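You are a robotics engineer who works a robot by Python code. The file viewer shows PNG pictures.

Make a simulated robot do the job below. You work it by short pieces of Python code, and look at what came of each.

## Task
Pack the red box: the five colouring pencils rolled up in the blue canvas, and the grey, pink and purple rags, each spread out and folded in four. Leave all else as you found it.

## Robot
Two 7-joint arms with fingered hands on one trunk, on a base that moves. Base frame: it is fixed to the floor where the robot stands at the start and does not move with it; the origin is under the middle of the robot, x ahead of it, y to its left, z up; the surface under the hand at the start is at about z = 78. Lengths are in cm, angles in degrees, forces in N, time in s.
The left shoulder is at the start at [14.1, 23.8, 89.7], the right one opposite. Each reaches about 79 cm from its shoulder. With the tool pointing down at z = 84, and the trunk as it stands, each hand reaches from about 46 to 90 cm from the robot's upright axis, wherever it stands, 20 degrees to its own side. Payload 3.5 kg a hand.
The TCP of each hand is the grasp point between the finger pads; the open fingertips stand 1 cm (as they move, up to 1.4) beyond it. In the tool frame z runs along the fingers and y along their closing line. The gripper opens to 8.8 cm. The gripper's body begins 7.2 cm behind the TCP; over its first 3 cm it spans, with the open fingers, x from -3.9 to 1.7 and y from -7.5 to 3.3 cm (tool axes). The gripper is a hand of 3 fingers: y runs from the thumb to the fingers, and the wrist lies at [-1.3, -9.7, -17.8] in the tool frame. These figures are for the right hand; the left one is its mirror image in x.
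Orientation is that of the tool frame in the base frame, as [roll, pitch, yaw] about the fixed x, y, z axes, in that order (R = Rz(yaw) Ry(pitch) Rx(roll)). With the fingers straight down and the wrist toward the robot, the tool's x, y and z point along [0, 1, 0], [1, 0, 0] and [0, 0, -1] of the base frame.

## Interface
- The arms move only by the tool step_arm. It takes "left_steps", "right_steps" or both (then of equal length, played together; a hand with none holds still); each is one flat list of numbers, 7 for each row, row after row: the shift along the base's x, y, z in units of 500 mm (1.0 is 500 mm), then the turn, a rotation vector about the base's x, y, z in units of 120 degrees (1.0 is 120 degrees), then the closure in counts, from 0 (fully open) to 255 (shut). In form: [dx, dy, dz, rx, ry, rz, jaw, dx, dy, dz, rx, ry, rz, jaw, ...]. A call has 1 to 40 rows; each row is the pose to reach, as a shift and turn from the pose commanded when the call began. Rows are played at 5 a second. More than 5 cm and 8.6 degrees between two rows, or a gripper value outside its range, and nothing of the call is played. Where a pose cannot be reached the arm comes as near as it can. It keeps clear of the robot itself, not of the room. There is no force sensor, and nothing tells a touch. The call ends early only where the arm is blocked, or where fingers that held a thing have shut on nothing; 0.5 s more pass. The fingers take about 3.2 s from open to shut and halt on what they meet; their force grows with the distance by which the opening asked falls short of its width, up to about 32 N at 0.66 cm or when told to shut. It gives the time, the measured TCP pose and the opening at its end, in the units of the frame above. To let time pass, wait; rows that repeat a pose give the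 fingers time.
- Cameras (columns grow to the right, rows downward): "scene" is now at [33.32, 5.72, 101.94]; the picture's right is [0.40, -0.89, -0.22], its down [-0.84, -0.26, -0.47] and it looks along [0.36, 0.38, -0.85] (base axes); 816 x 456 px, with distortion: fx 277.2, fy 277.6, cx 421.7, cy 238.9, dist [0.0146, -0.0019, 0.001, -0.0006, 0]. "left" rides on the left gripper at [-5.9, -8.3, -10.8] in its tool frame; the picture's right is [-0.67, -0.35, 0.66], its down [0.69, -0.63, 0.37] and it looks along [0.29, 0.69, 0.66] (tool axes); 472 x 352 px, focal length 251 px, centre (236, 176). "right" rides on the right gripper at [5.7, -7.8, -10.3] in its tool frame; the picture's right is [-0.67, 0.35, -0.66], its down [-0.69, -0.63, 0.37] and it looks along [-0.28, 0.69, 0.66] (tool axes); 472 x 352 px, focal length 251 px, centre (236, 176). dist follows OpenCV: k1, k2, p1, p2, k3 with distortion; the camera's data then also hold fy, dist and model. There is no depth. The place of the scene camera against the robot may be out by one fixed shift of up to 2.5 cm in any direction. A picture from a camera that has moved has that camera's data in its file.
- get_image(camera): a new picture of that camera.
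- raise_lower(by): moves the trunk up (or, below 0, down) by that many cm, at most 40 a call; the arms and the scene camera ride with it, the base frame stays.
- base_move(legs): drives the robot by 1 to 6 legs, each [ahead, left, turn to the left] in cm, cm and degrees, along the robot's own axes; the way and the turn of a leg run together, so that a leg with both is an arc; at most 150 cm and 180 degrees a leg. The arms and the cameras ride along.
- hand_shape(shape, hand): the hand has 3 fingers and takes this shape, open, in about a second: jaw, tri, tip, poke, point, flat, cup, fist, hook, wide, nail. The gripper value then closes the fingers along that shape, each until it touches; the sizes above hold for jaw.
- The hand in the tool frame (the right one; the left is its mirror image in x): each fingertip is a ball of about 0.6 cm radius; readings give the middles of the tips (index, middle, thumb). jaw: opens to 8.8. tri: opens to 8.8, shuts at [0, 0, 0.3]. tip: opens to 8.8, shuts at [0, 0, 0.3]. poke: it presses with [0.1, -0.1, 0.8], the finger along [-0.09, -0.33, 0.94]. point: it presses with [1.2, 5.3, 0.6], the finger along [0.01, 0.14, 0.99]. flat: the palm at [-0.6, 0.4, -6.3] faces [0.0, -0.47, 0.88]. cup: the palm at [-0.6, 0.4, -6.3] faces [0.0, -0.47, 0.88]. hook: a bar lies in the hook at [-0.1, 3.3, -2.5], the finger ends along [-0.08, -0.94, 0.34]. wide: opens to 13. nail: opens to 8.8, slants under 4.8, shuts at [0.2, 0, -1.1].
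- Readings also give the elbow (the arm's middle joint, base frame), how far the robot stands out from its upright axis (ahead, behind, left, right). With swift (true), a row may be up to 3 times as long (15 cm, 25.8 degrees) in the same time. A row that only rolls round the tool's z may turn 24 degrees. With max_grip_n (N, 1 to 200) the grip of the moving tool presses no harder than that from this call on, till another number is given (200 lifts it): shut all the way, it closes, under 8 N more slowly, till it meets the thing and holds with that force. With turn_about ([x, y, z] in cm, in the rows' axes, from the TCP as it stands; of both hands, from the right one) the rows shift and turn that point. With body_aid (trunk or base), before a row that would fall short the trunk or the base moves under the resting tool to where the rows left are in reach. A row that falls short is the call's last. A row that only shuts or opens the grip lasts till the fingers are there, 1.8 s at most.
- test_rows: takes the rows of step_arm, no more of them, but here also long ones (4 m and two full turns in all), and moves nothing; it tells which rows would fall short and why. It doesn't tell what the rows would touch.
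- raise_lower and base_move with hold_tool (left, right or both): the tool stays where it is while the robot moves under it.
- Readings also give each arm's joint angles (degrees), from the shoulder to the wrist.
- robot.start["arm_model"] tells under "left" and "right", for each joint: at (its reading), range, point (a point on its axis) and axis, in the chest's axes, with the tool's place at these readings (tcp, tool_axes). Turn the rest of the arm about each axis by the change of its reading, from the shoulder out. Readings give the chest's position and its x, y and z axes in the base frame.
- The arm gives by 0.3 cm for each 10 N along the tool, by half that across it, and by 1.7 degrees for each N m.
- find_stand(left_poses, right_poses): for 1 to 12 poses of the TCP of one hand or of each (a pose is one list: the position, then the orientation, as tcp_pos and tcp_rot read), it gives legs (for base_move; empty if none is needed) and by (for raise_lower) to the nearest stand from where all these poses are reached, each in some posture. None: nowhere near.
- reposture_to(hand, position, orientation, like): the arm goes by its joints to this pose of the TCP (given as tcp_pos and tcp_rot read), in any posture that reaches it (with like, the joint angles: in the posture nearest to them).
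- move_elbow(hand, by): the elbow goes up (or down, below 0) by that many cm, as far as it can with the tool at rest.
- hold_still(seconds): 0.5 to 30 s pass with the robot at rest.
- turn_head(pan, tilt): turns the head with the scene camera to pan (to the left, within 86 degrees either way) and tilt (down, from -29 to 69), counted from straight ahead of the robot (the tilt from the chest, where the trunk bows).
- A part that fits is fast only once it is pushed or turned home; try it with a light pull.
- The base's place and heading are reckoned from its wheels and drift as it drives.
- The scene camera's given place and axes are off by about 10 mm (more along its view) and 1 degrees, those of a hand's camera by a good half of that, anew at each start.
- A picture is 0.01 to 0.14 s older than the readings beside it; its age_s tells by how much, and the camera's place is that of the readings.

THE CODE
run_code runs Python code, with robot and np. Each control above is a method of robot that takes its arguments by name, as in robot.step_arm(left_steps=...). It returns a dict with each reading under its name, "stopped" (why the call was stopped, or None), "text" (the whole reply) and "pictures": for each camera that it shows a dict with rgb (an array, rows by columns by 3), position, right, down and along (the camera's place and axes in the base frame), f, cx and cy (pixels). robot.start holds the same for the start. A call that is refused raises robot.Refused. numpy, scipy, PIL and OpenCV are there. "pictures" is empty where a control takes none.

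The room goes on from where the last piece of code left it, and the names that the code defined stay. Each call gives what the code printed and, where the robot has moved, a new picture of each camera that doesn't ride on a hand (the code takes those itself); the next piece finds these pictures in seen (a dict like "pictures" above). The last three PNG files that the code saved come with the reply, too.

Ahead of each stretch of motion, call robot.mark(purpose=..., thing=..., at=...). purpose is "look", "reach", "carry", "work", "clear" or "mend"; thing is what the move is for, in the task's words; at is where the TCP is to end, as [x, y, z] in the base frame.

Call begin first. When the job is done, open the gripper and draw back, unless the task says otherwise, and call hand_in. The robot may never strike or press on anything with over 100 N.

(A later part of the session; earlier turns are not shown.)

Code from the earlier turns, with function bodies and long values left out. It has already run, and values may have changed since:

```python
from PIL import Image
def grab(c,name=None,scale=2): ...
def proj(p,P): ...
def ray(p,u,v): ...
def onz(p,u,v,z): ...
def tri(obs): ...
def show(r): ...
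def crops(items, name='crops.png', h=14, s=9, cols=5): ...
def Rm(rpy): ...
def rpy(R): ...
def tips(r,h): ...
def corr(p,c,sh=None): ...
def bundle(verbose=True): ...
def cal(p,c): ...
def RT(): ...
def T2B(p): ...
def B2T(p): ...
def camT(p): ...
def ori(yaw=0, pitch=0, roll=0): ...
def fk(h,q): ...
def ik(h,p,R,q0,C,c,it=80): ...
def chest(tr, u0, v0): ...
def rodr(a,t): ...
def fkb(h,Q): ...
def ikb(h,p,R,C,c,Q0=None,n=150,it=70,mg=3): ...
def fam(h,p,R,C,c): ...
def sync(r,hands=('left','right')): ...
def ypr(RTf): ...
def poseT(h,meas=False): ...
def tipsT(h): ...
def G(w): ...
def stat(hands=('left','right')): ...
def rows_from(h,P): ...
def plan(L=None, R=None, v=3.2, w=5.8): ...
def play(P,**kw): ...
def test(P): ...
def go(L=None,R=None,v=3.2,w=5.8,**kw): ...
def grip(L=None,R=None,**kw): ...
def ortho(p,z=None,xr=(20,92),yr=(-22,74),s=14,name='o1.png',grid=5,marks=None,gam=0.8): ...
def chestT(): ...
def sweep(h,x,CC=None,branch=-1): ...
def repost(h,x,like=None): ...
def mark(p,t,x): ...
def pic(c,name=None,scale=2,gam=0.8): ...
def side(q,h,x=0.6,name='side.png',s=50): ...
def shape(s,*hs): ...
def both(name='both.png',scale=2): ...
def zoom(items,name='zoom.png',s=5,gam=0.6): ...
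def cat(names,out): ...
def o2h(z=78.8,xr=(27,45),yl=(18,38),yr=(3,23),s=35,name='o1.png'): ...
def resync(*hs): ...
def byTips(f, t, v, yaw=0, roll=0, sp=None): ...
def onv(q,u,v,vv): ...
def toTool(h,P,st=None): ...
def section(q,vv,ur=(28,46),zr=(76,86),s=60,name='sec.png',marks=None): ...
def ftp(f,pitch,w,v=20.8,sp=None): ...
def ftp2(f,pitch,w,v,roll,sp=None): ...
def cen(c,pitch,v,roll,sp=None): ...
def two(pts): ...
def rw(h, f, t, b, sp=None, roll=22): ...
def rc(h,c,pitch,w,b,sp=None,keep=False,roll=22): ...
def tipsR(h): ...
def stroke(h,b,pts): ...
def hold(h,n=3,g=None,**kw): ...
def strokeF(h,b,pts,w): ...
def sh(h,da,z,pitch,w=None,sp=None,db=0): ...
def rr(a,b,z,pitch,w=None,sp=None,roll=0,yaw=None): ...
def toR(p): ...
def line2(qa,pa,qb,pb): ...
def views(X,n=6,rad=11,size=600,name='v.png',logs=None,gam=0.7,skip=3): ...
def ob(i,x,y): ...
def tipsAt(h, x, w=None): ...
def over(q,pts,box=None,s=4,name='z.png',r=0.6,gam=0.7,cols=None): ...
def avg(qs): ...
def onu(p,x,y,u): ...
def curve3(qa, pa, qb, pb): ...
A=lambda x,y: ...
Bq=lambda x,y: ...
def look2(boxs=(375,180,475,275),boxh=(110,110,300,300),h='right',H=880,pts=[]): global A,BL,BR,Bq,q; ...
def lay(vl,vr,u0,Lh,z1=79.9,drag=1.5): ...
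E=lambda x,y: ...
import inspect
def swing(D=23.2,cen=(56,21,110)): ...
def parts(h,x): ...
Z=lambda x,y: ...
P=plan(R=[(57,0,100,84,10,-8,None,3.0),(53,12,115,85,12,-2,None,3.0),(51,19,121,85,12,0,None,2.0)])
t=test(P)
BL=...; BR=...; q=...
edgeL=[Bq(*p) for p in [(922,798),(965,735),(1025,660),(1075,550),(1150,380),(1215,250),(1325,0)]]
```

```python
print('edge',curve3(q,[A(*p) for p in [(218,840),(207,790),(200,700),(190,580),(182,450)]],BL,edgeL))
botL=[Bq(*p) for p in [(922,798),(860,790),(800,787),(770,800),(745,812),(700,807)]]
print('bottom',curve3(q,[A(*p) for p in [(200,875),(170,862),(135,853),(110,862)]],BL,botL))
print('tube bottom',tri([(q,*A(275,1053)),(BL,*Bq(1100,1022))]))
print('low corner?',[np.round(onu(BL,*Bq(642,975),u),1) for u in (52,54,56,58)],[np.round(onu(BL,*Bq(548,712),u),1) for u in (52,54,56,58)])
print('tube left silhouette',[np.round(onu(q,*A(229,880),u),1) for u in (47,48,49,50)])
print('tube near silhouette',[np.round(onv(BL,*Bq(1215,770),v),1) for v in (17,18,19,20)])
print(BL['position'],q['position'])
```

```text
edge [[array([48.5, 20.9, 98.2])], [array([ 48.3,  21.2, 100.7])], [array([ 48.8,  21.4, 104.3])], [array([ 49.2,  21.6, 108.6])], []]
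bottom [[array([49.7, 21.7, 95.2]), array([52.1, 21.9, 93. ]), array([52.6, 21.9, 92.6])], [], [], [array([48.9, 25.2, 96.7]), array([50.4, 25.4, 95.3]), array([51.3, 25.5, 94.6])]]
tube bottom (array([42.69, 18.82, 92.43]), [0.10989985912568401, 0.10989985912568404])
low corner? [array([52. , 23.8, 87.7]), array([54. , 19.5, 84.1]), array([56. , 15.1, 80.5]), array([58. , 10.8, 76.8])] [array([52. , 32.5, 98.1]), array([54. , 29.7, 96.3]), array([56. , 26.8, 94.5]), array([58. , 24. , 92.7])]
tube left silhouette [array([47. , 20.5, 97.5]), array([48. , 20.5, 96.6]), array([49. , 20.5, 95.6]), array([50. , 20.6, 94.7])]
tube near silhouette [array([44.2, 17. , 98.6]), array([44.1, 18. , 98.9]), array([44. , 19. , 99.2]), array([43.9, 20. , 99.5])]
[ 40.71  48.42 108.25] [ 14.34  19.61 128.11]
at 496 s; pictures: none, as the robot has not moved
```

```python
P0=poseT('right')[:3]
def atdist(qq,x,y,D,P0=P0):
    d=ray(qq,x,y);d=d/np.linalg.norm(d);o=qq['position']-P0;b=o@d;t=-b+np.sqrt(b*b-o@o+D*D);return np.round(qq['position']+t*d,1)
for p in [(400,990),(270,955),(0,905),(330,1055),(770,965)]:
    print(p,[atdist(BR,p[0]/6,170+p[1]/6,D) for D in (25,27,30,34,38)])
BR=pic('right');zoom([(BR,(0,230,200,352))],'z2.png',s=9,gam=1.0)
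im=BR['rgb'][230:352,0:200].astype(float);g=im.sum(2);import cv2
g=cv2.GaussianBlur(g,(0,0),0.8);h=g-cv2.GaussianBlur(g,(0,0),5);Image.fromarray(np.clip(128+h*7,0,255).astype(np.uint8)).resize((1800,1098),Image.BICUBIC).save('z3.png')
```

```text
(400, 990) [array([51.9, 15.5, 96.3]), array([52.4, 16. , 94.2]), array([53.1, 16.7, 91.2]), array([54. , 17.6, 87.2]), array([54.9, 18.5, 83.2])]
(270, 955) [array([49.7, 15.2, 96.3]), array([50. , 15.7, 94.2]), array([50.6, 16.3, 91.1]), array([51.3, 17.2, 87. ]), array([51.9, 18.1, 83. ])]
(0, 905) [array([45.8, 14.3, 97. ]), array([45.9, 14.7, 94.8]), array([46.1, 15.4, 91.6]), array([46.4, 16.2, 87.4]), array([46.6, 17. , 83.3])]
(330, 1055) [array([51.4, 14.3, 96.4]), array([51.9, 14.7, 94.4]), array([52.6, 15.3, 91.3]), array([53.5, 16.1, 87.2]), array([54.3, 16.9, 83.2])]
(770, 965) [array([57.8, 18.1, 96.9]), array([58.5, 18.6, 95.1]), array([59.7, 19.5, 92.3]), array([61.2, 20.6, 88.6]), array([62.7, 21.8, 85. ])]
at 496 s; pictures: z2.png, z3.png
```

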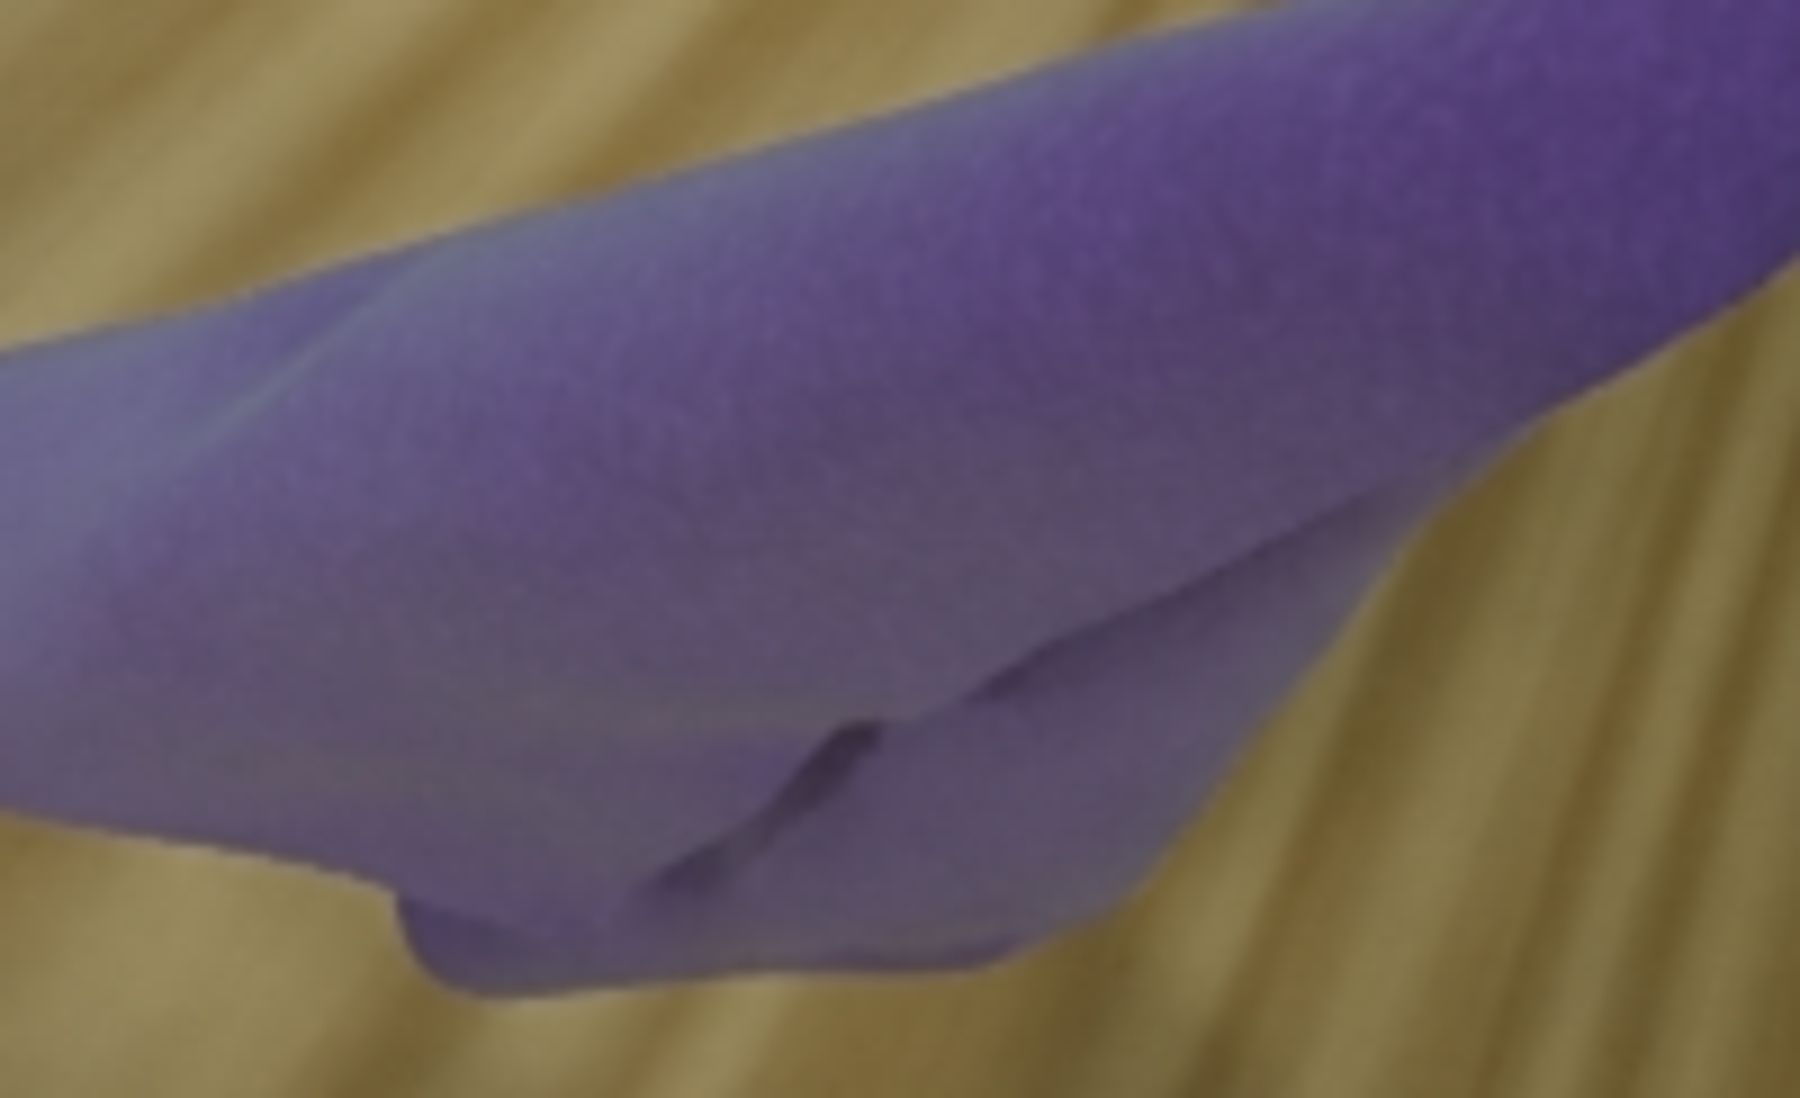

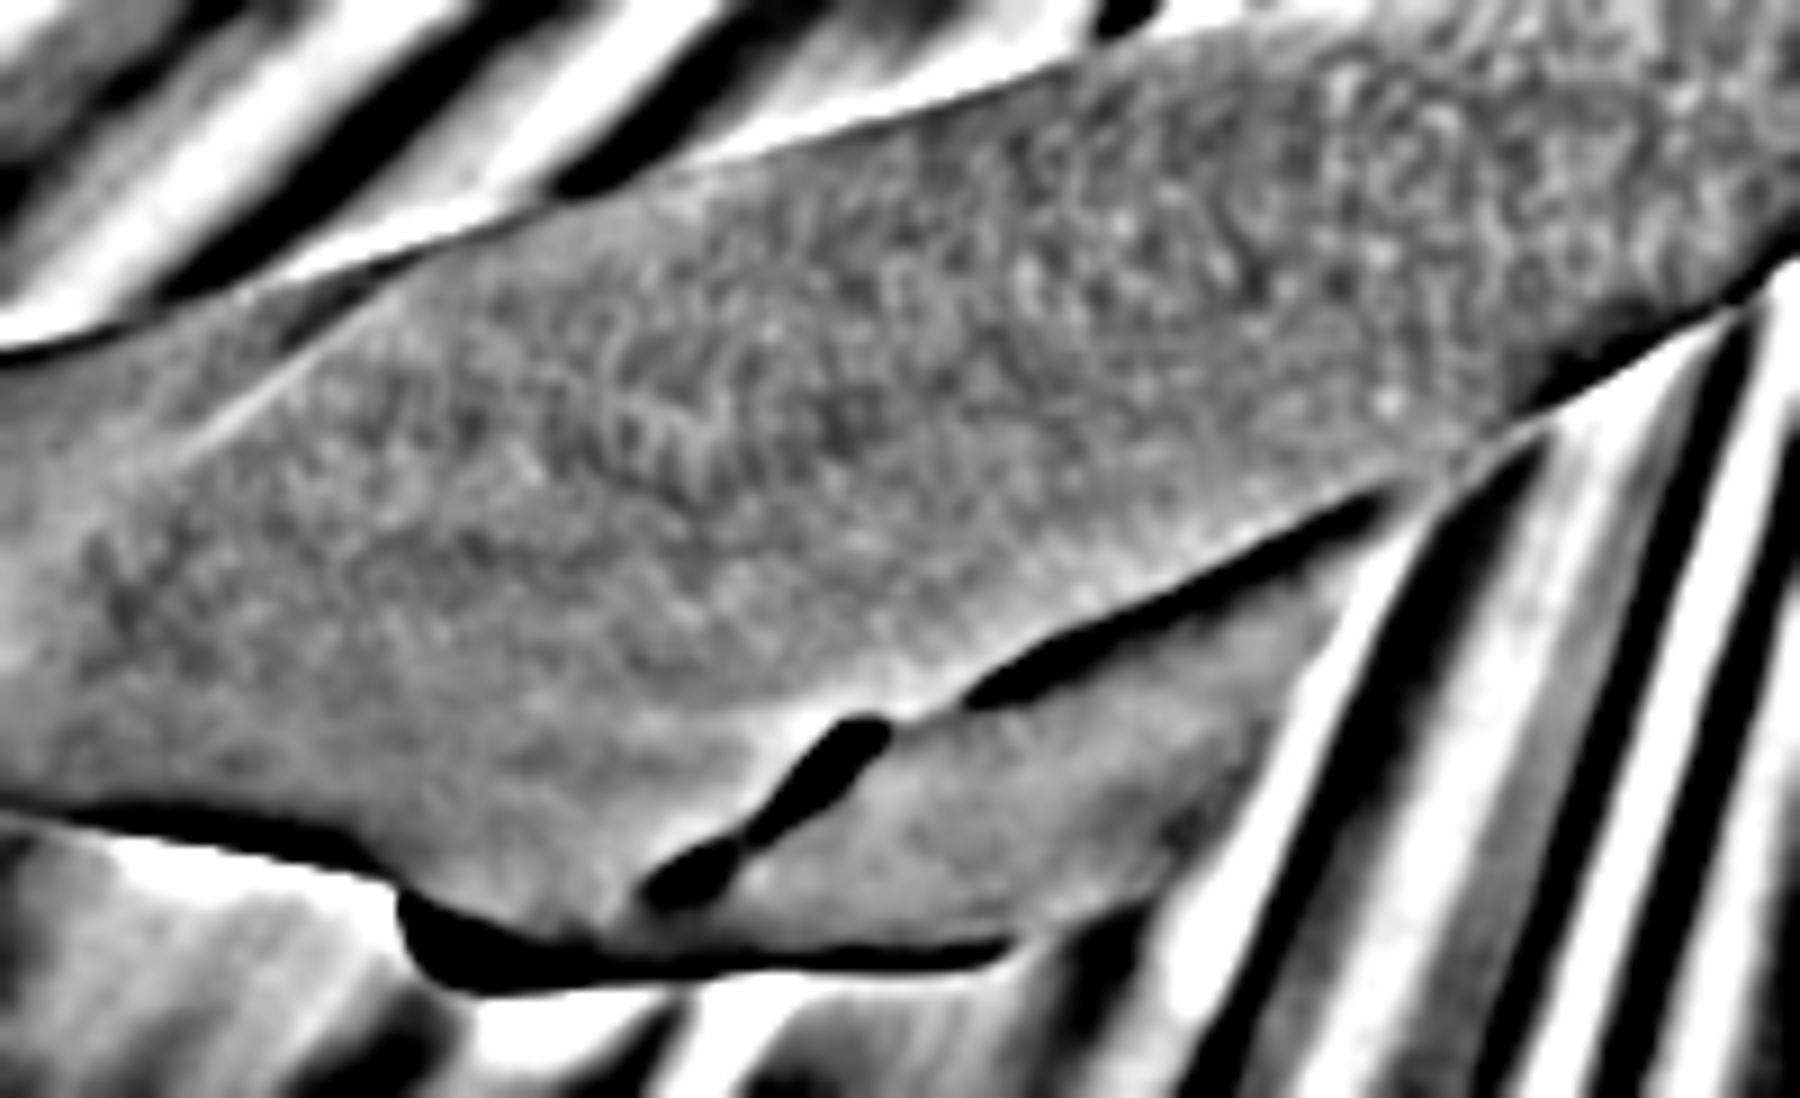

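```python
P=plan(R=[(51,19,121.5,50,8,38,None),(51,19,122,8,0,72,None)]);t=test(P);print(len(P['right']),t[:200])
if t.startswith('every'):
    play(P);stat(['right']);q=pic('scene','s.png');BL,BR=both('b.png')
```

```text
18 every row is in reach
right fingertips at the last pose, as now bent (base frame): [[46.0, 29.7, 122.6], [46.5, 29.5, 121.1], [46.1, 29.1, 121.7]]
right meas [ 50.96  18.88 122.03   7.99  -0.09  71.9 ] cmd [ 51.  19. 122.   8.  -0.  72.] w 0.08 q [ 94.  61. -53.  97. 110. -38.  88.] elb [ 27. -21. 117.]
t 500.5 trunk [-19.4, 26.0] stopped None
at 502 s; pictures: scene, s.png, b.png
```

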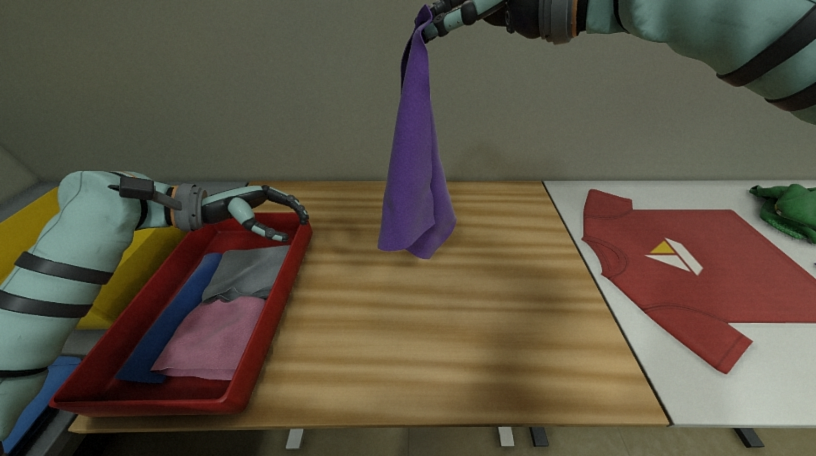

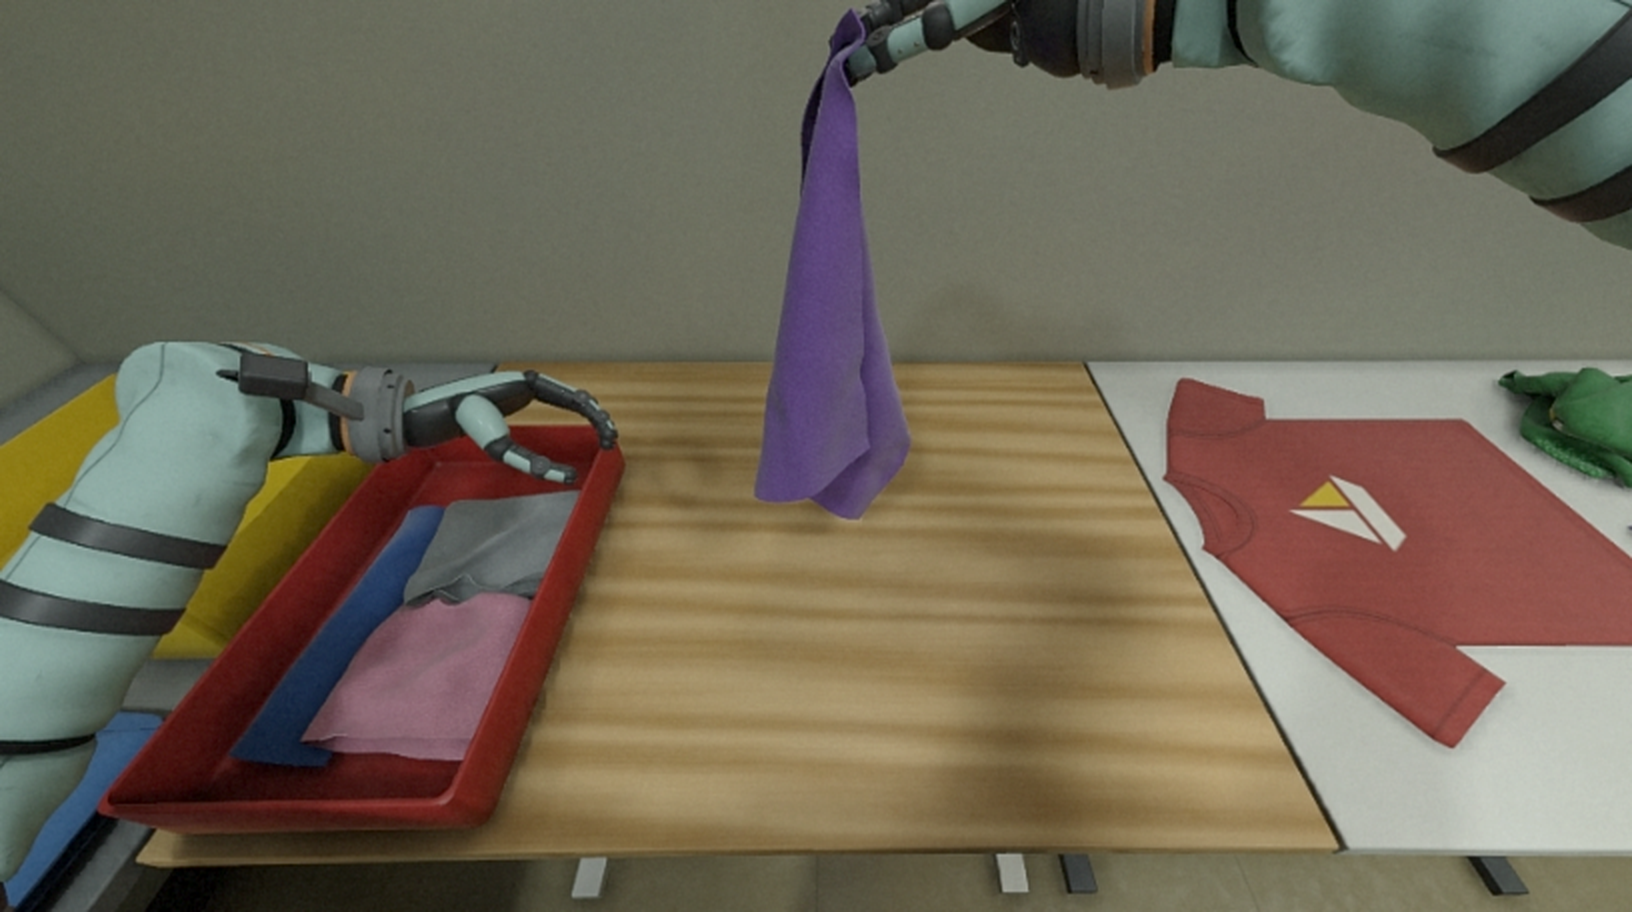

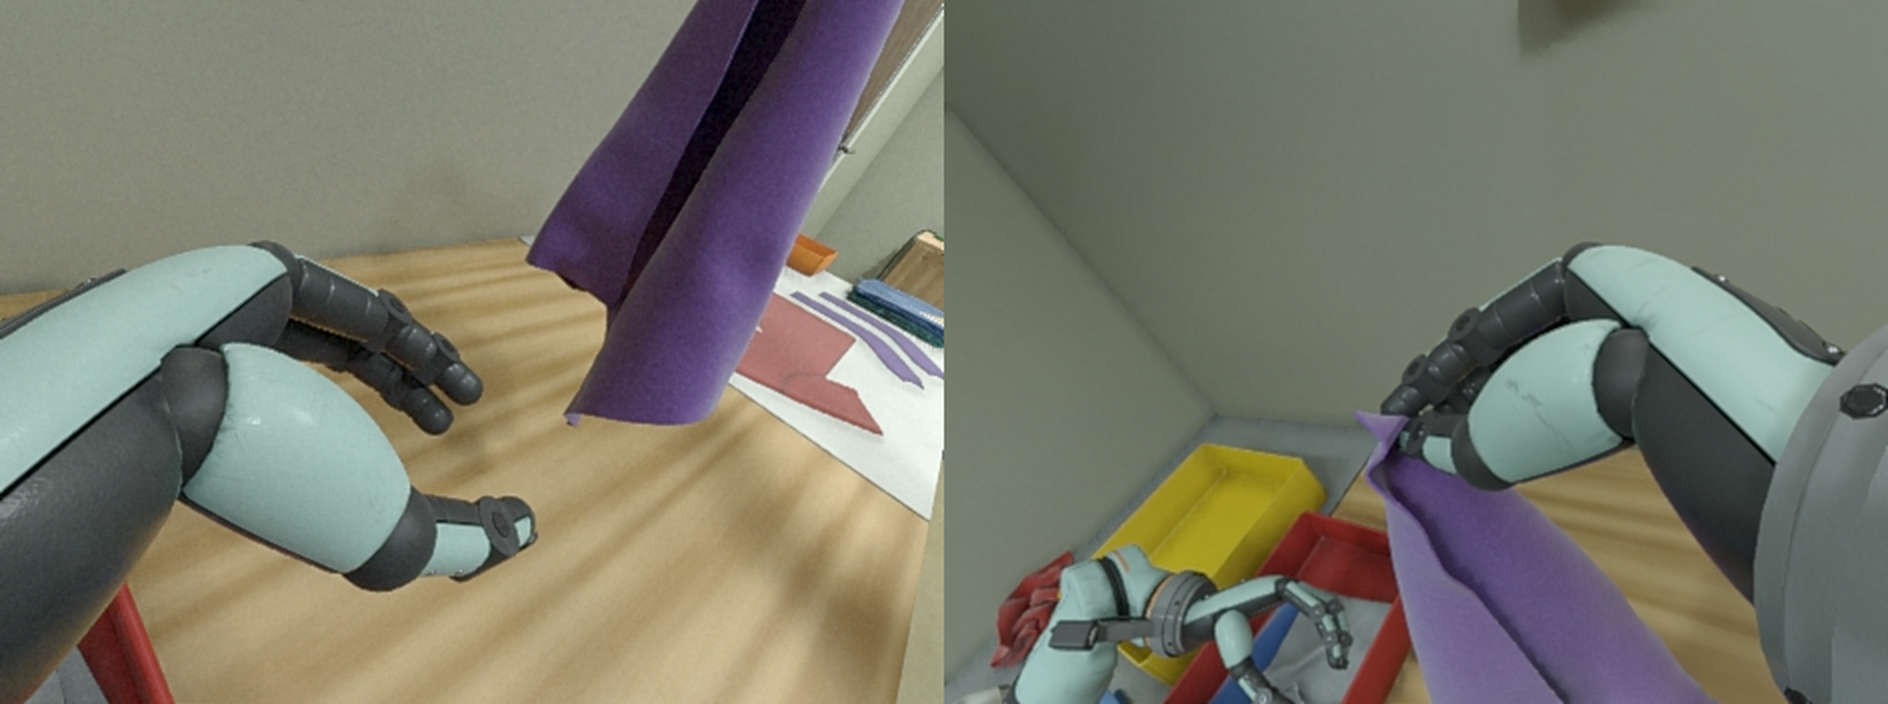

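```python
look2(boxs=(360,0,480,275),boxh=(170,190,400,352),h='right',H=900)
P0=poseT('right')[:3]
print('cornerB',[atdist(q,434.5,224.5,D,P0) for D in (24,25,26,27)])
print('lobe',[atdist(q,455.5,222,D,P0) for D in (28,30,32)])
print('low',[atdist(q,428,259,D,P0) for D in (36,38)])
print('tube',[atdist(q,385,250,D,P0) for D in (28,30)])
for y in (-60,-75,-90):
    print(y,test(plan(R=[(51,19,122,y,0,76,None)]))[:150].split('\n')[0])
for y in (40,55,70):
    print(y,test(plan(L=[(42,30,98,y,0,-80,3)]))[:150].split('\n')[0])
```

```text
(1669, 900)
cornerB [array([45.6, 17.1, 98.7]), array([46.9, 17. , 97.4]), array([48.2, 16.9, 96.2]), array([49.3, 16.8, 95.1])]
lobe [array([50.5, 13. , 94.7]), array([52.6, 12.6, 92.7]), array([54.5, 12.3, 90.9])]
low [array([49.1, 17.8, 86.1]), array([50.8, 17.7, 84. ])]
tube [array([42.9, 24.8, 95.8]), array([45.2, 25.2, 93.2])]
-60 every row is in reach
-75 every row is in reach
-90 every row is in reach
40 every row is in reach
55 every row is in reach
70 every row is in reach
at 504 s; pictures: scene, z.png
```

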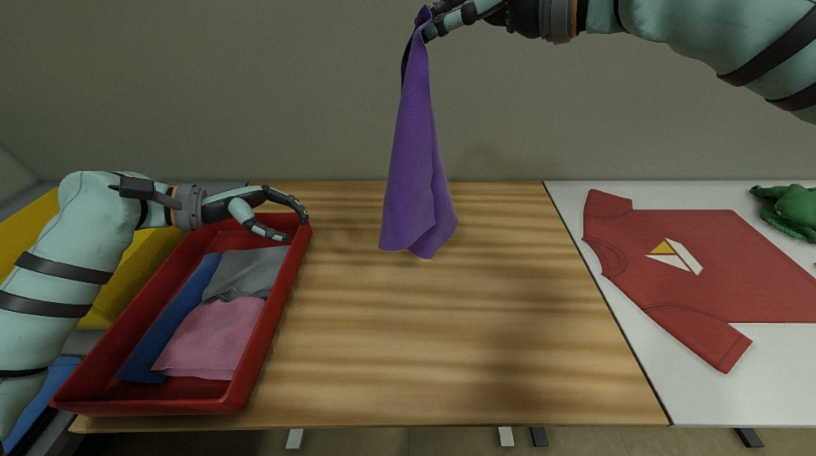

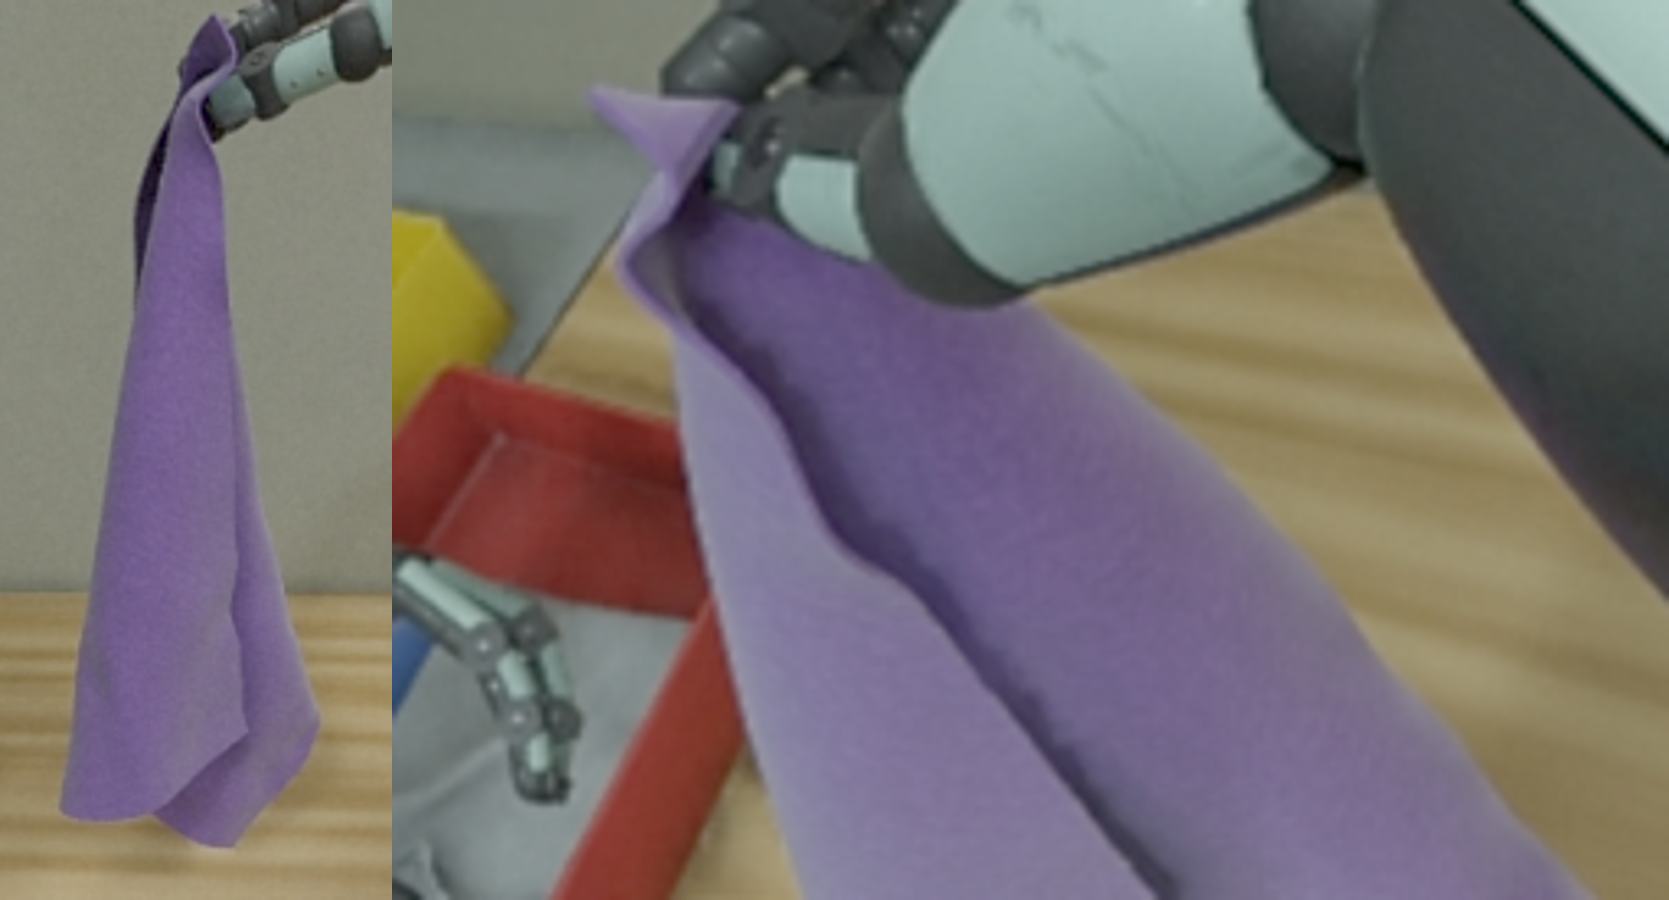

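```python
stat()
for y in (-88,-100,-110):
    P=plan([(42,32,98.5,30,0,-75,3.2),(40,28,98,58,0,-80,3.2)],[(52,19,122,-40,0,75,None),(53,19,122,y,0,76,None)])
    print(y,len(P['left']),test(P)[:260].split('\n')[0])
print(parts('right',(53,19,122,-95,0,76)),parts('left',(40,28,98,58,0,-80)))
```

```text
left meas [ 46.01  39.04  98.02 -21.7   -0.   -62.2 ] cmd [ 46.  39.  98. -22.  -0. -62.] w 3.2 q [ 37.  50.  -4.  96. 129. -82.  46.] elb [17. 64. 95.]
right meas [ 50.96  18.88 122.03   7.99  -0.09  71.9 ] cmd [ 51.  19. 122.   8.  -0.  72.] w 0.08 q [ 94.  61. -53.  97. 110. -38.  88.] elb [ 27. -21. 117.]
t 500.5 trunk [-19.4, 26.0] stopped None
-88 18 every row is in reach
-100 20 right hand would fall short: row 18, 19, 20 (row 18: the arm would meet the robot's body; short by 0.1 cm and 5.0 degrees; another posture of the arm reaches the last pose; with body_aid the robot looks for a place from which the rows are in reach)
-110 22 right hand would fall short: row 18, 19, 20, 21, 22 (row 18: the arm would meet the robot's body; short by 0.1 cm and 6.0 degrees; the last pose is in reach with the trunk moved by 15.0 cm; with body_aid the robot looks for a place from which the rows are in r
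{'cam': [45.1, 27.5, 130.0], 'wrist': [36.3, 30.2, 125.0], 'b1': [44.8, 16.4, 120.0], 'b2': [45.8, 27.2, 120.0], 'b3': [47.1, 27.0, 125.4], 'thb': [49.1, 25.1, 125.2], 'pip': [48.2, 13.9, 121.0]} {'cam': [27.5, 26.1, 105.7], 'wrist': [19.8, 29.2, 99.8], 'b1': [35.2, 34.9, 95.4], 'b2': [29.4, 25.8, 95.4], 'b3': [30.3, 25.2, 100.9], 'thb': [33.1, 25.6, 100.8], 'pip': [39.3, 34.9, 96.7]}
at 504 s; pictures: scene
```

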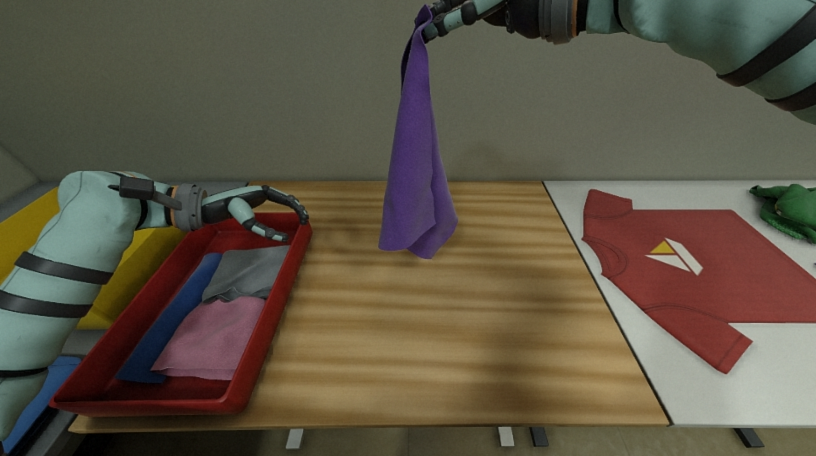

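```python
P=plan([(45,33,98.5,20,0,-74,3.2),(46,26.5,98,58,0,-80,3.2)],[(54,18,122,-40,0,75,None),(56,17,122,-90,0,76,None)]);t=test(P);print(t[:260])
if t.startswith('every'):
    mark('reach','purple rag',(54,21,97.5));play(P);stat();q=pic('scene','s.png');BL,BR=both('b.png')
```

```text
every row is in reach
left fingertips at the last pose, as now bent (base frame): [[40.6, 37.6, 98.4], [40.4, 37.7, 96.9], [38.9, 33.3, 97.9]]
right fingertips at the last pose, as now bent (base frame): [[51.6, 28.2, 122.6], [51.3, 27.8, 121.0], [51.1, 28.4, 
left meas [ 45.99  26.51  98.05  58.3   -0.   -79.8 ] cmd [ 46.   26.5  98.   58.   -0.  -80. ] w 3.12 q [ 21.   0. -30. 128. -20. -80. 139.] elb [ 8. 41. 82.]
right meas [ 55.97  16.98 122.04 -90.19   0.1   75.8 ] cmd [ 56.  17. 122. -90.  -0.  76.] w 0.0 q [  86.   -8.  -15.   81.   -2. -138.  173.] elb [ 29.   9. 104.]
t 507.8 trunk [-19.4, 26.0] stopped None
at 509 s; pictures: scene, s.png, b.png
```

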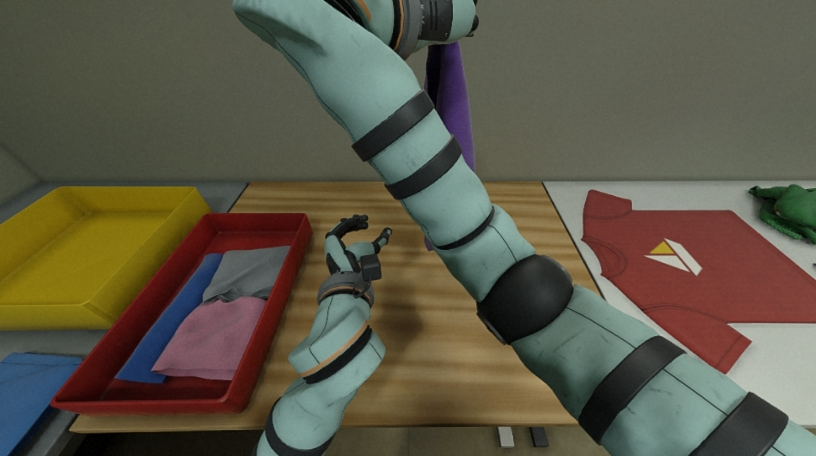

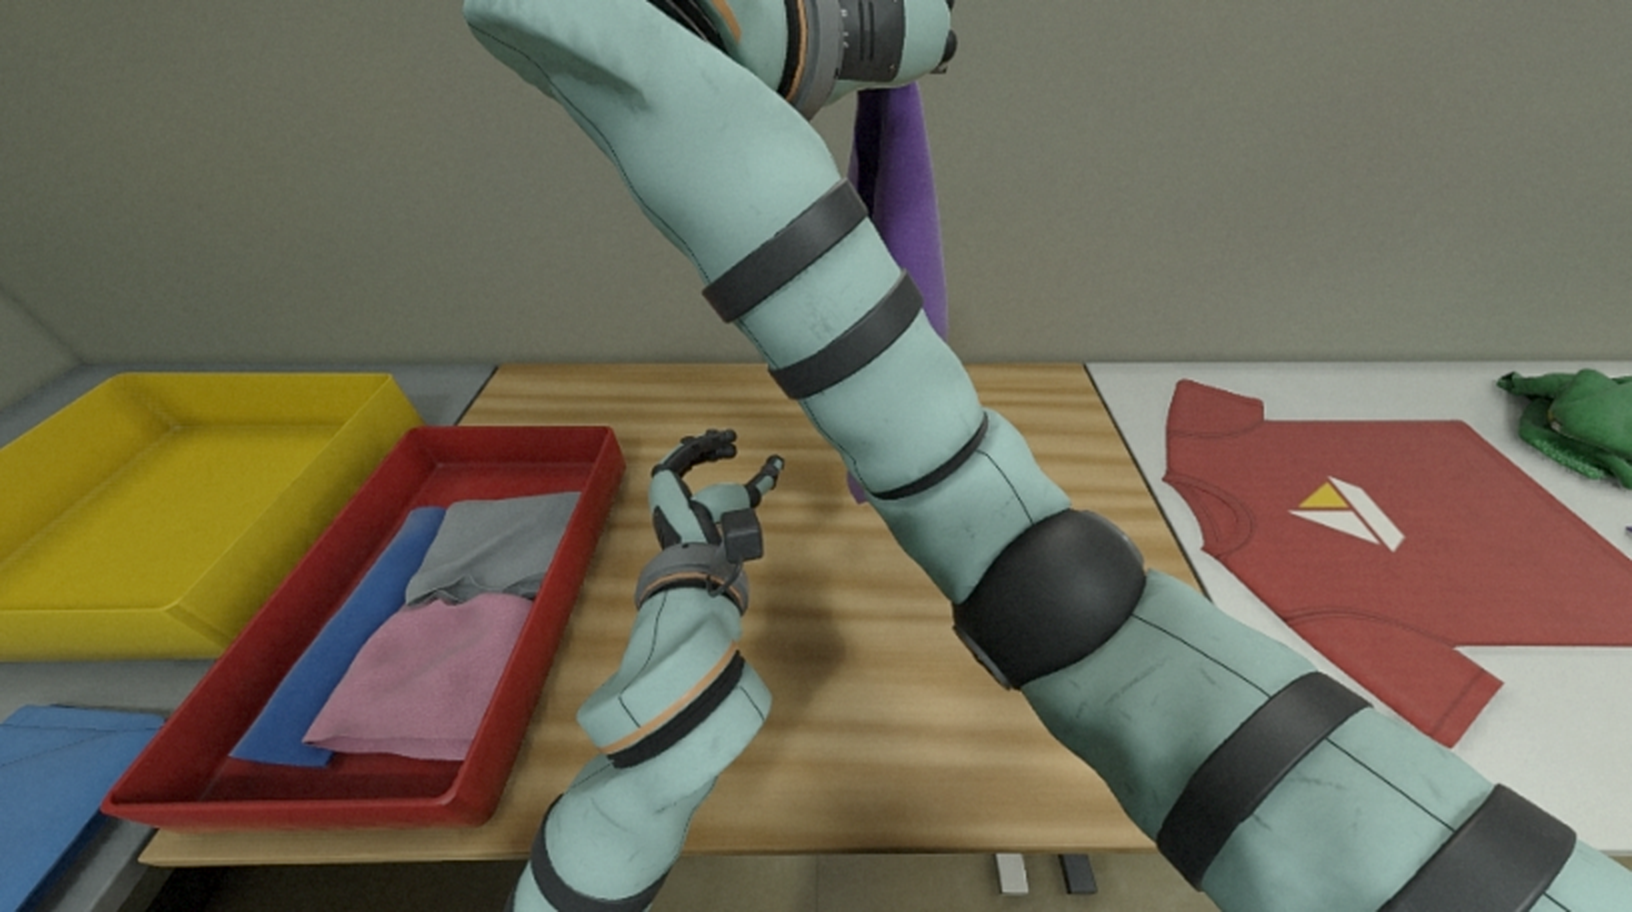

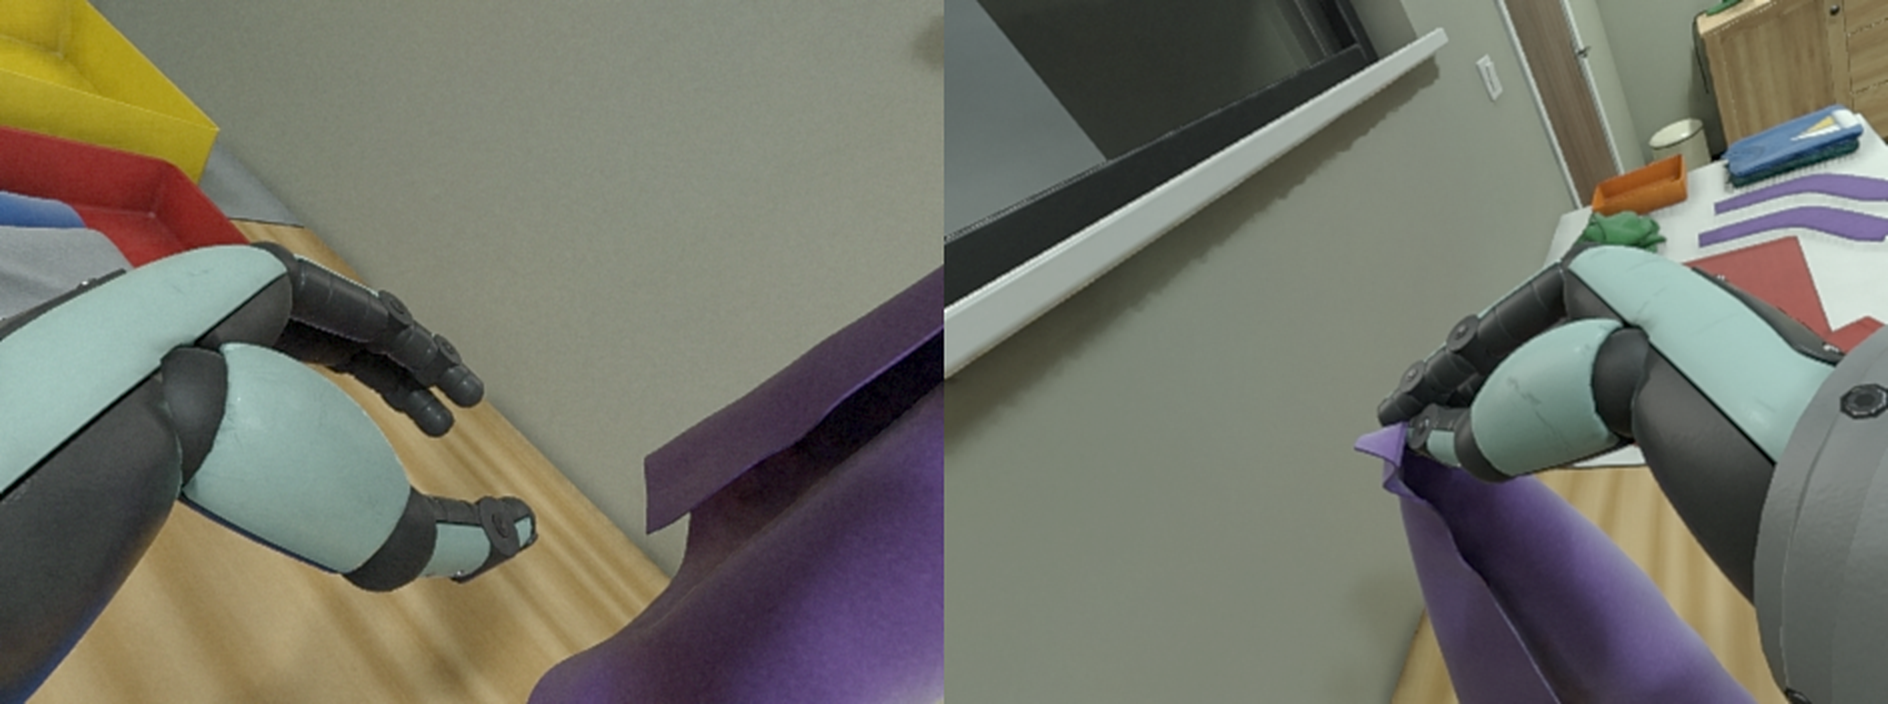

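```python
P0=poseT('right')[:3]
print('cornerB',[atdist(BL,323.5,266.5,D,P0) for D in (24,25,26,27)])
eR=[((x-944)/2,y/2) for x,y in [(1440,522),(1460,557),(1485,577),(1502,610),(1525,648),(1560,700)]]
eL=[(x/2,y/2) for x,y in [(647,533),(690,510),(765,460),(800,441),(830,408),(880,378),(943,335)]]
print(curve3(BL,eL,BR,eR))
print(curve3(BR,eR,BL,eL))
print('tube',[atdist(BL,322.5,229.5,D,P0) for D in (28,30,32)])
print('lobe',[atdist(BL,270,340,D,P0) for D in (28,30,32,34)])
print('wall',[atdist(BL,343,280,D,P0) for D in (30,32,34,36)])
zoom([(BL,(240,130,472,352)),(BR,(200,200,400,352))],'z.png',s=4.3)
print(test(plan(R=[(56,17,122,-90,0,76,None)]))[:80])
```

```text
code221:3: RuntimeWarning: invalid value encountered in sqrt
  d=ray(qq,x,y);d=d/np.linalg.norm(d);o=qq['position']-P0;b=o@d;t=-b+np.sqrt(b*b-o@o+D*D);return np.round(qq['position']+t*d,1)
cornerB [array([nan, nan, nan]), array([48.8, 21.3, 98.4]), array([53.1, 20.4, 96.4]), array([55.7, 19.8, 95.1])]
[[], [], [], [], [], [array([ 56.7,  18.3, 105.9])], [array([ 56.8,  18.1, 108.2])]]
[[], [], [], [], [], [array([ 56.6,  18.4, 105.7])]]
tube [array([62.7, 21.4, 95.2]), array([65.9, 21. , 94. ]), array([68.8, 20.7, 92.9])]
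lobe [array([ 39.3,  22.8, 100.3]), array([46. , 20.8, 94. ]), array([49.3, 19.8, 90.8]), array([52. , 19. , 88.3])]
wall [array([62. , 16.2, 92.6]), array([64.8, 15.3, 91.3]), array([67.4, 14.6, 90.1]), array([69.9, 13.9, 88.9])]
every row is in reach
right fingertips at the last pose, as now bent (base frame
at 512 s; pictures: scene, z.png
```

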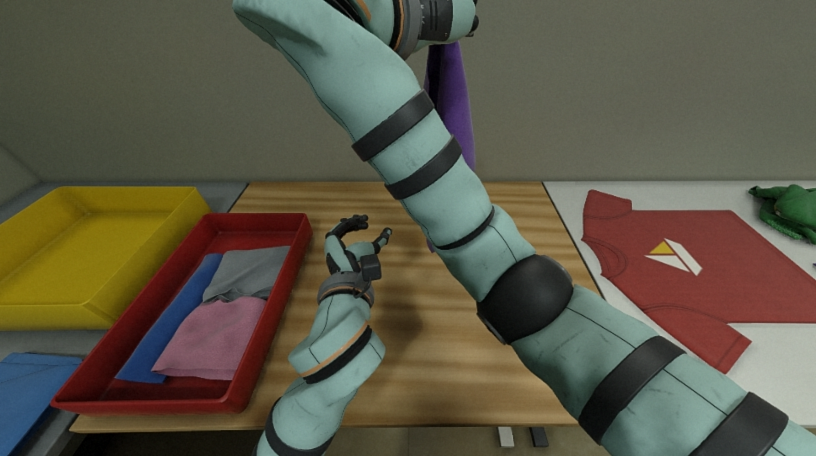

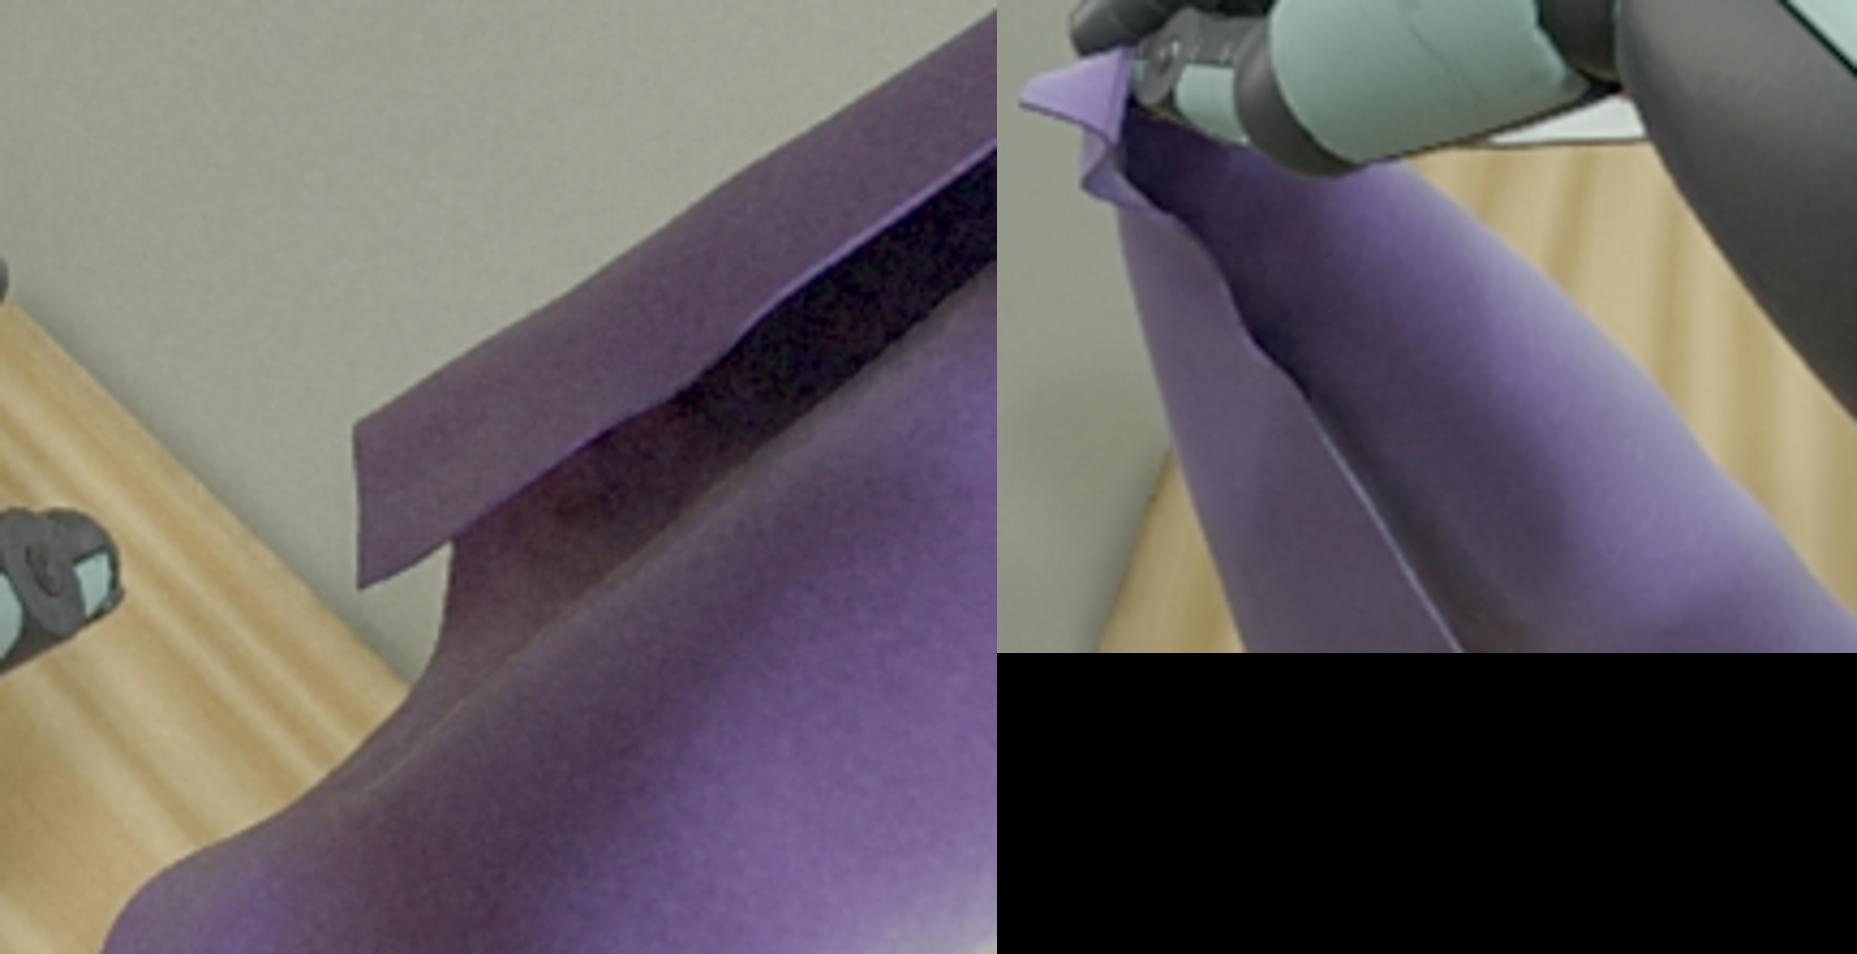

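```python
for p in [(330,305),(365,278),(410,240),(450,208)]: print(p,[np.round(onu(BL,*p,u),1) for u in (50,52,54,56)])
BL1=BL
P=plan(L=[(51.5,23.2,97.6,62,0,-80,3.2,2.0)]);t=test(P);print(t[:200])
if t.startswith('every'):
    play(P);stat(['left']);print(tipsT('left'));BL,BR=both('b.png');zoom([(BL,(200,110,472,352))],'z.png',s=5)
```

```text
(330, 305) [array([50. , 19. , 96.1]), array([52. , 18.3, 95. ]), array([54. , 17.7, 93.8]), array([56. , 17. , 92.6])]
(365, 278) [array([50. , 19. , 99.3]), array([52. , 18.3, 98.5]), array([54. , 17.6, 97.7]), array([56. , 17. , 96.9])]
(410, 240) [array([ 50. ,  19.1, 102.8]), array([ 52. ,  18.4, 102.4]), array([ 54. ,  17.8, 102.1]), array([ 56. ,  17.1, 101.7])]
(450, 208) [array([ 50. ,  19.1, 105.4]), array([ 52. ,  18.5, 105.3]), array([ 54. ,  17.8, 105.3]), array([ 56. ,  17.2, 105.3])]
every row is in reach
left fingertips at the last pose, as now bent (base frame): [[46.5, 35.5, 98.0], [46.3, 35.6, 96.5], [45.1, 31.2, 97.5]]
left meas [ 51.48  23.23  97.56  62.31  -0.11 -79.7 ] cmd [ 51.5  23.2  97.6  62.   -0.  -80. ] w 3.12 q [ 32.  -2. -30. 112. -24. -83. 150.] elb [14. 40. 84.]
t 512.9 trunk [-19.4, 26.0] stopped None
[[52.95 24.97 97.96]
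 [52.65 25.06 96.58]
 [50.61 21.03 97.52]]
at 513 s; pictures: scene, b.png, z.png
```

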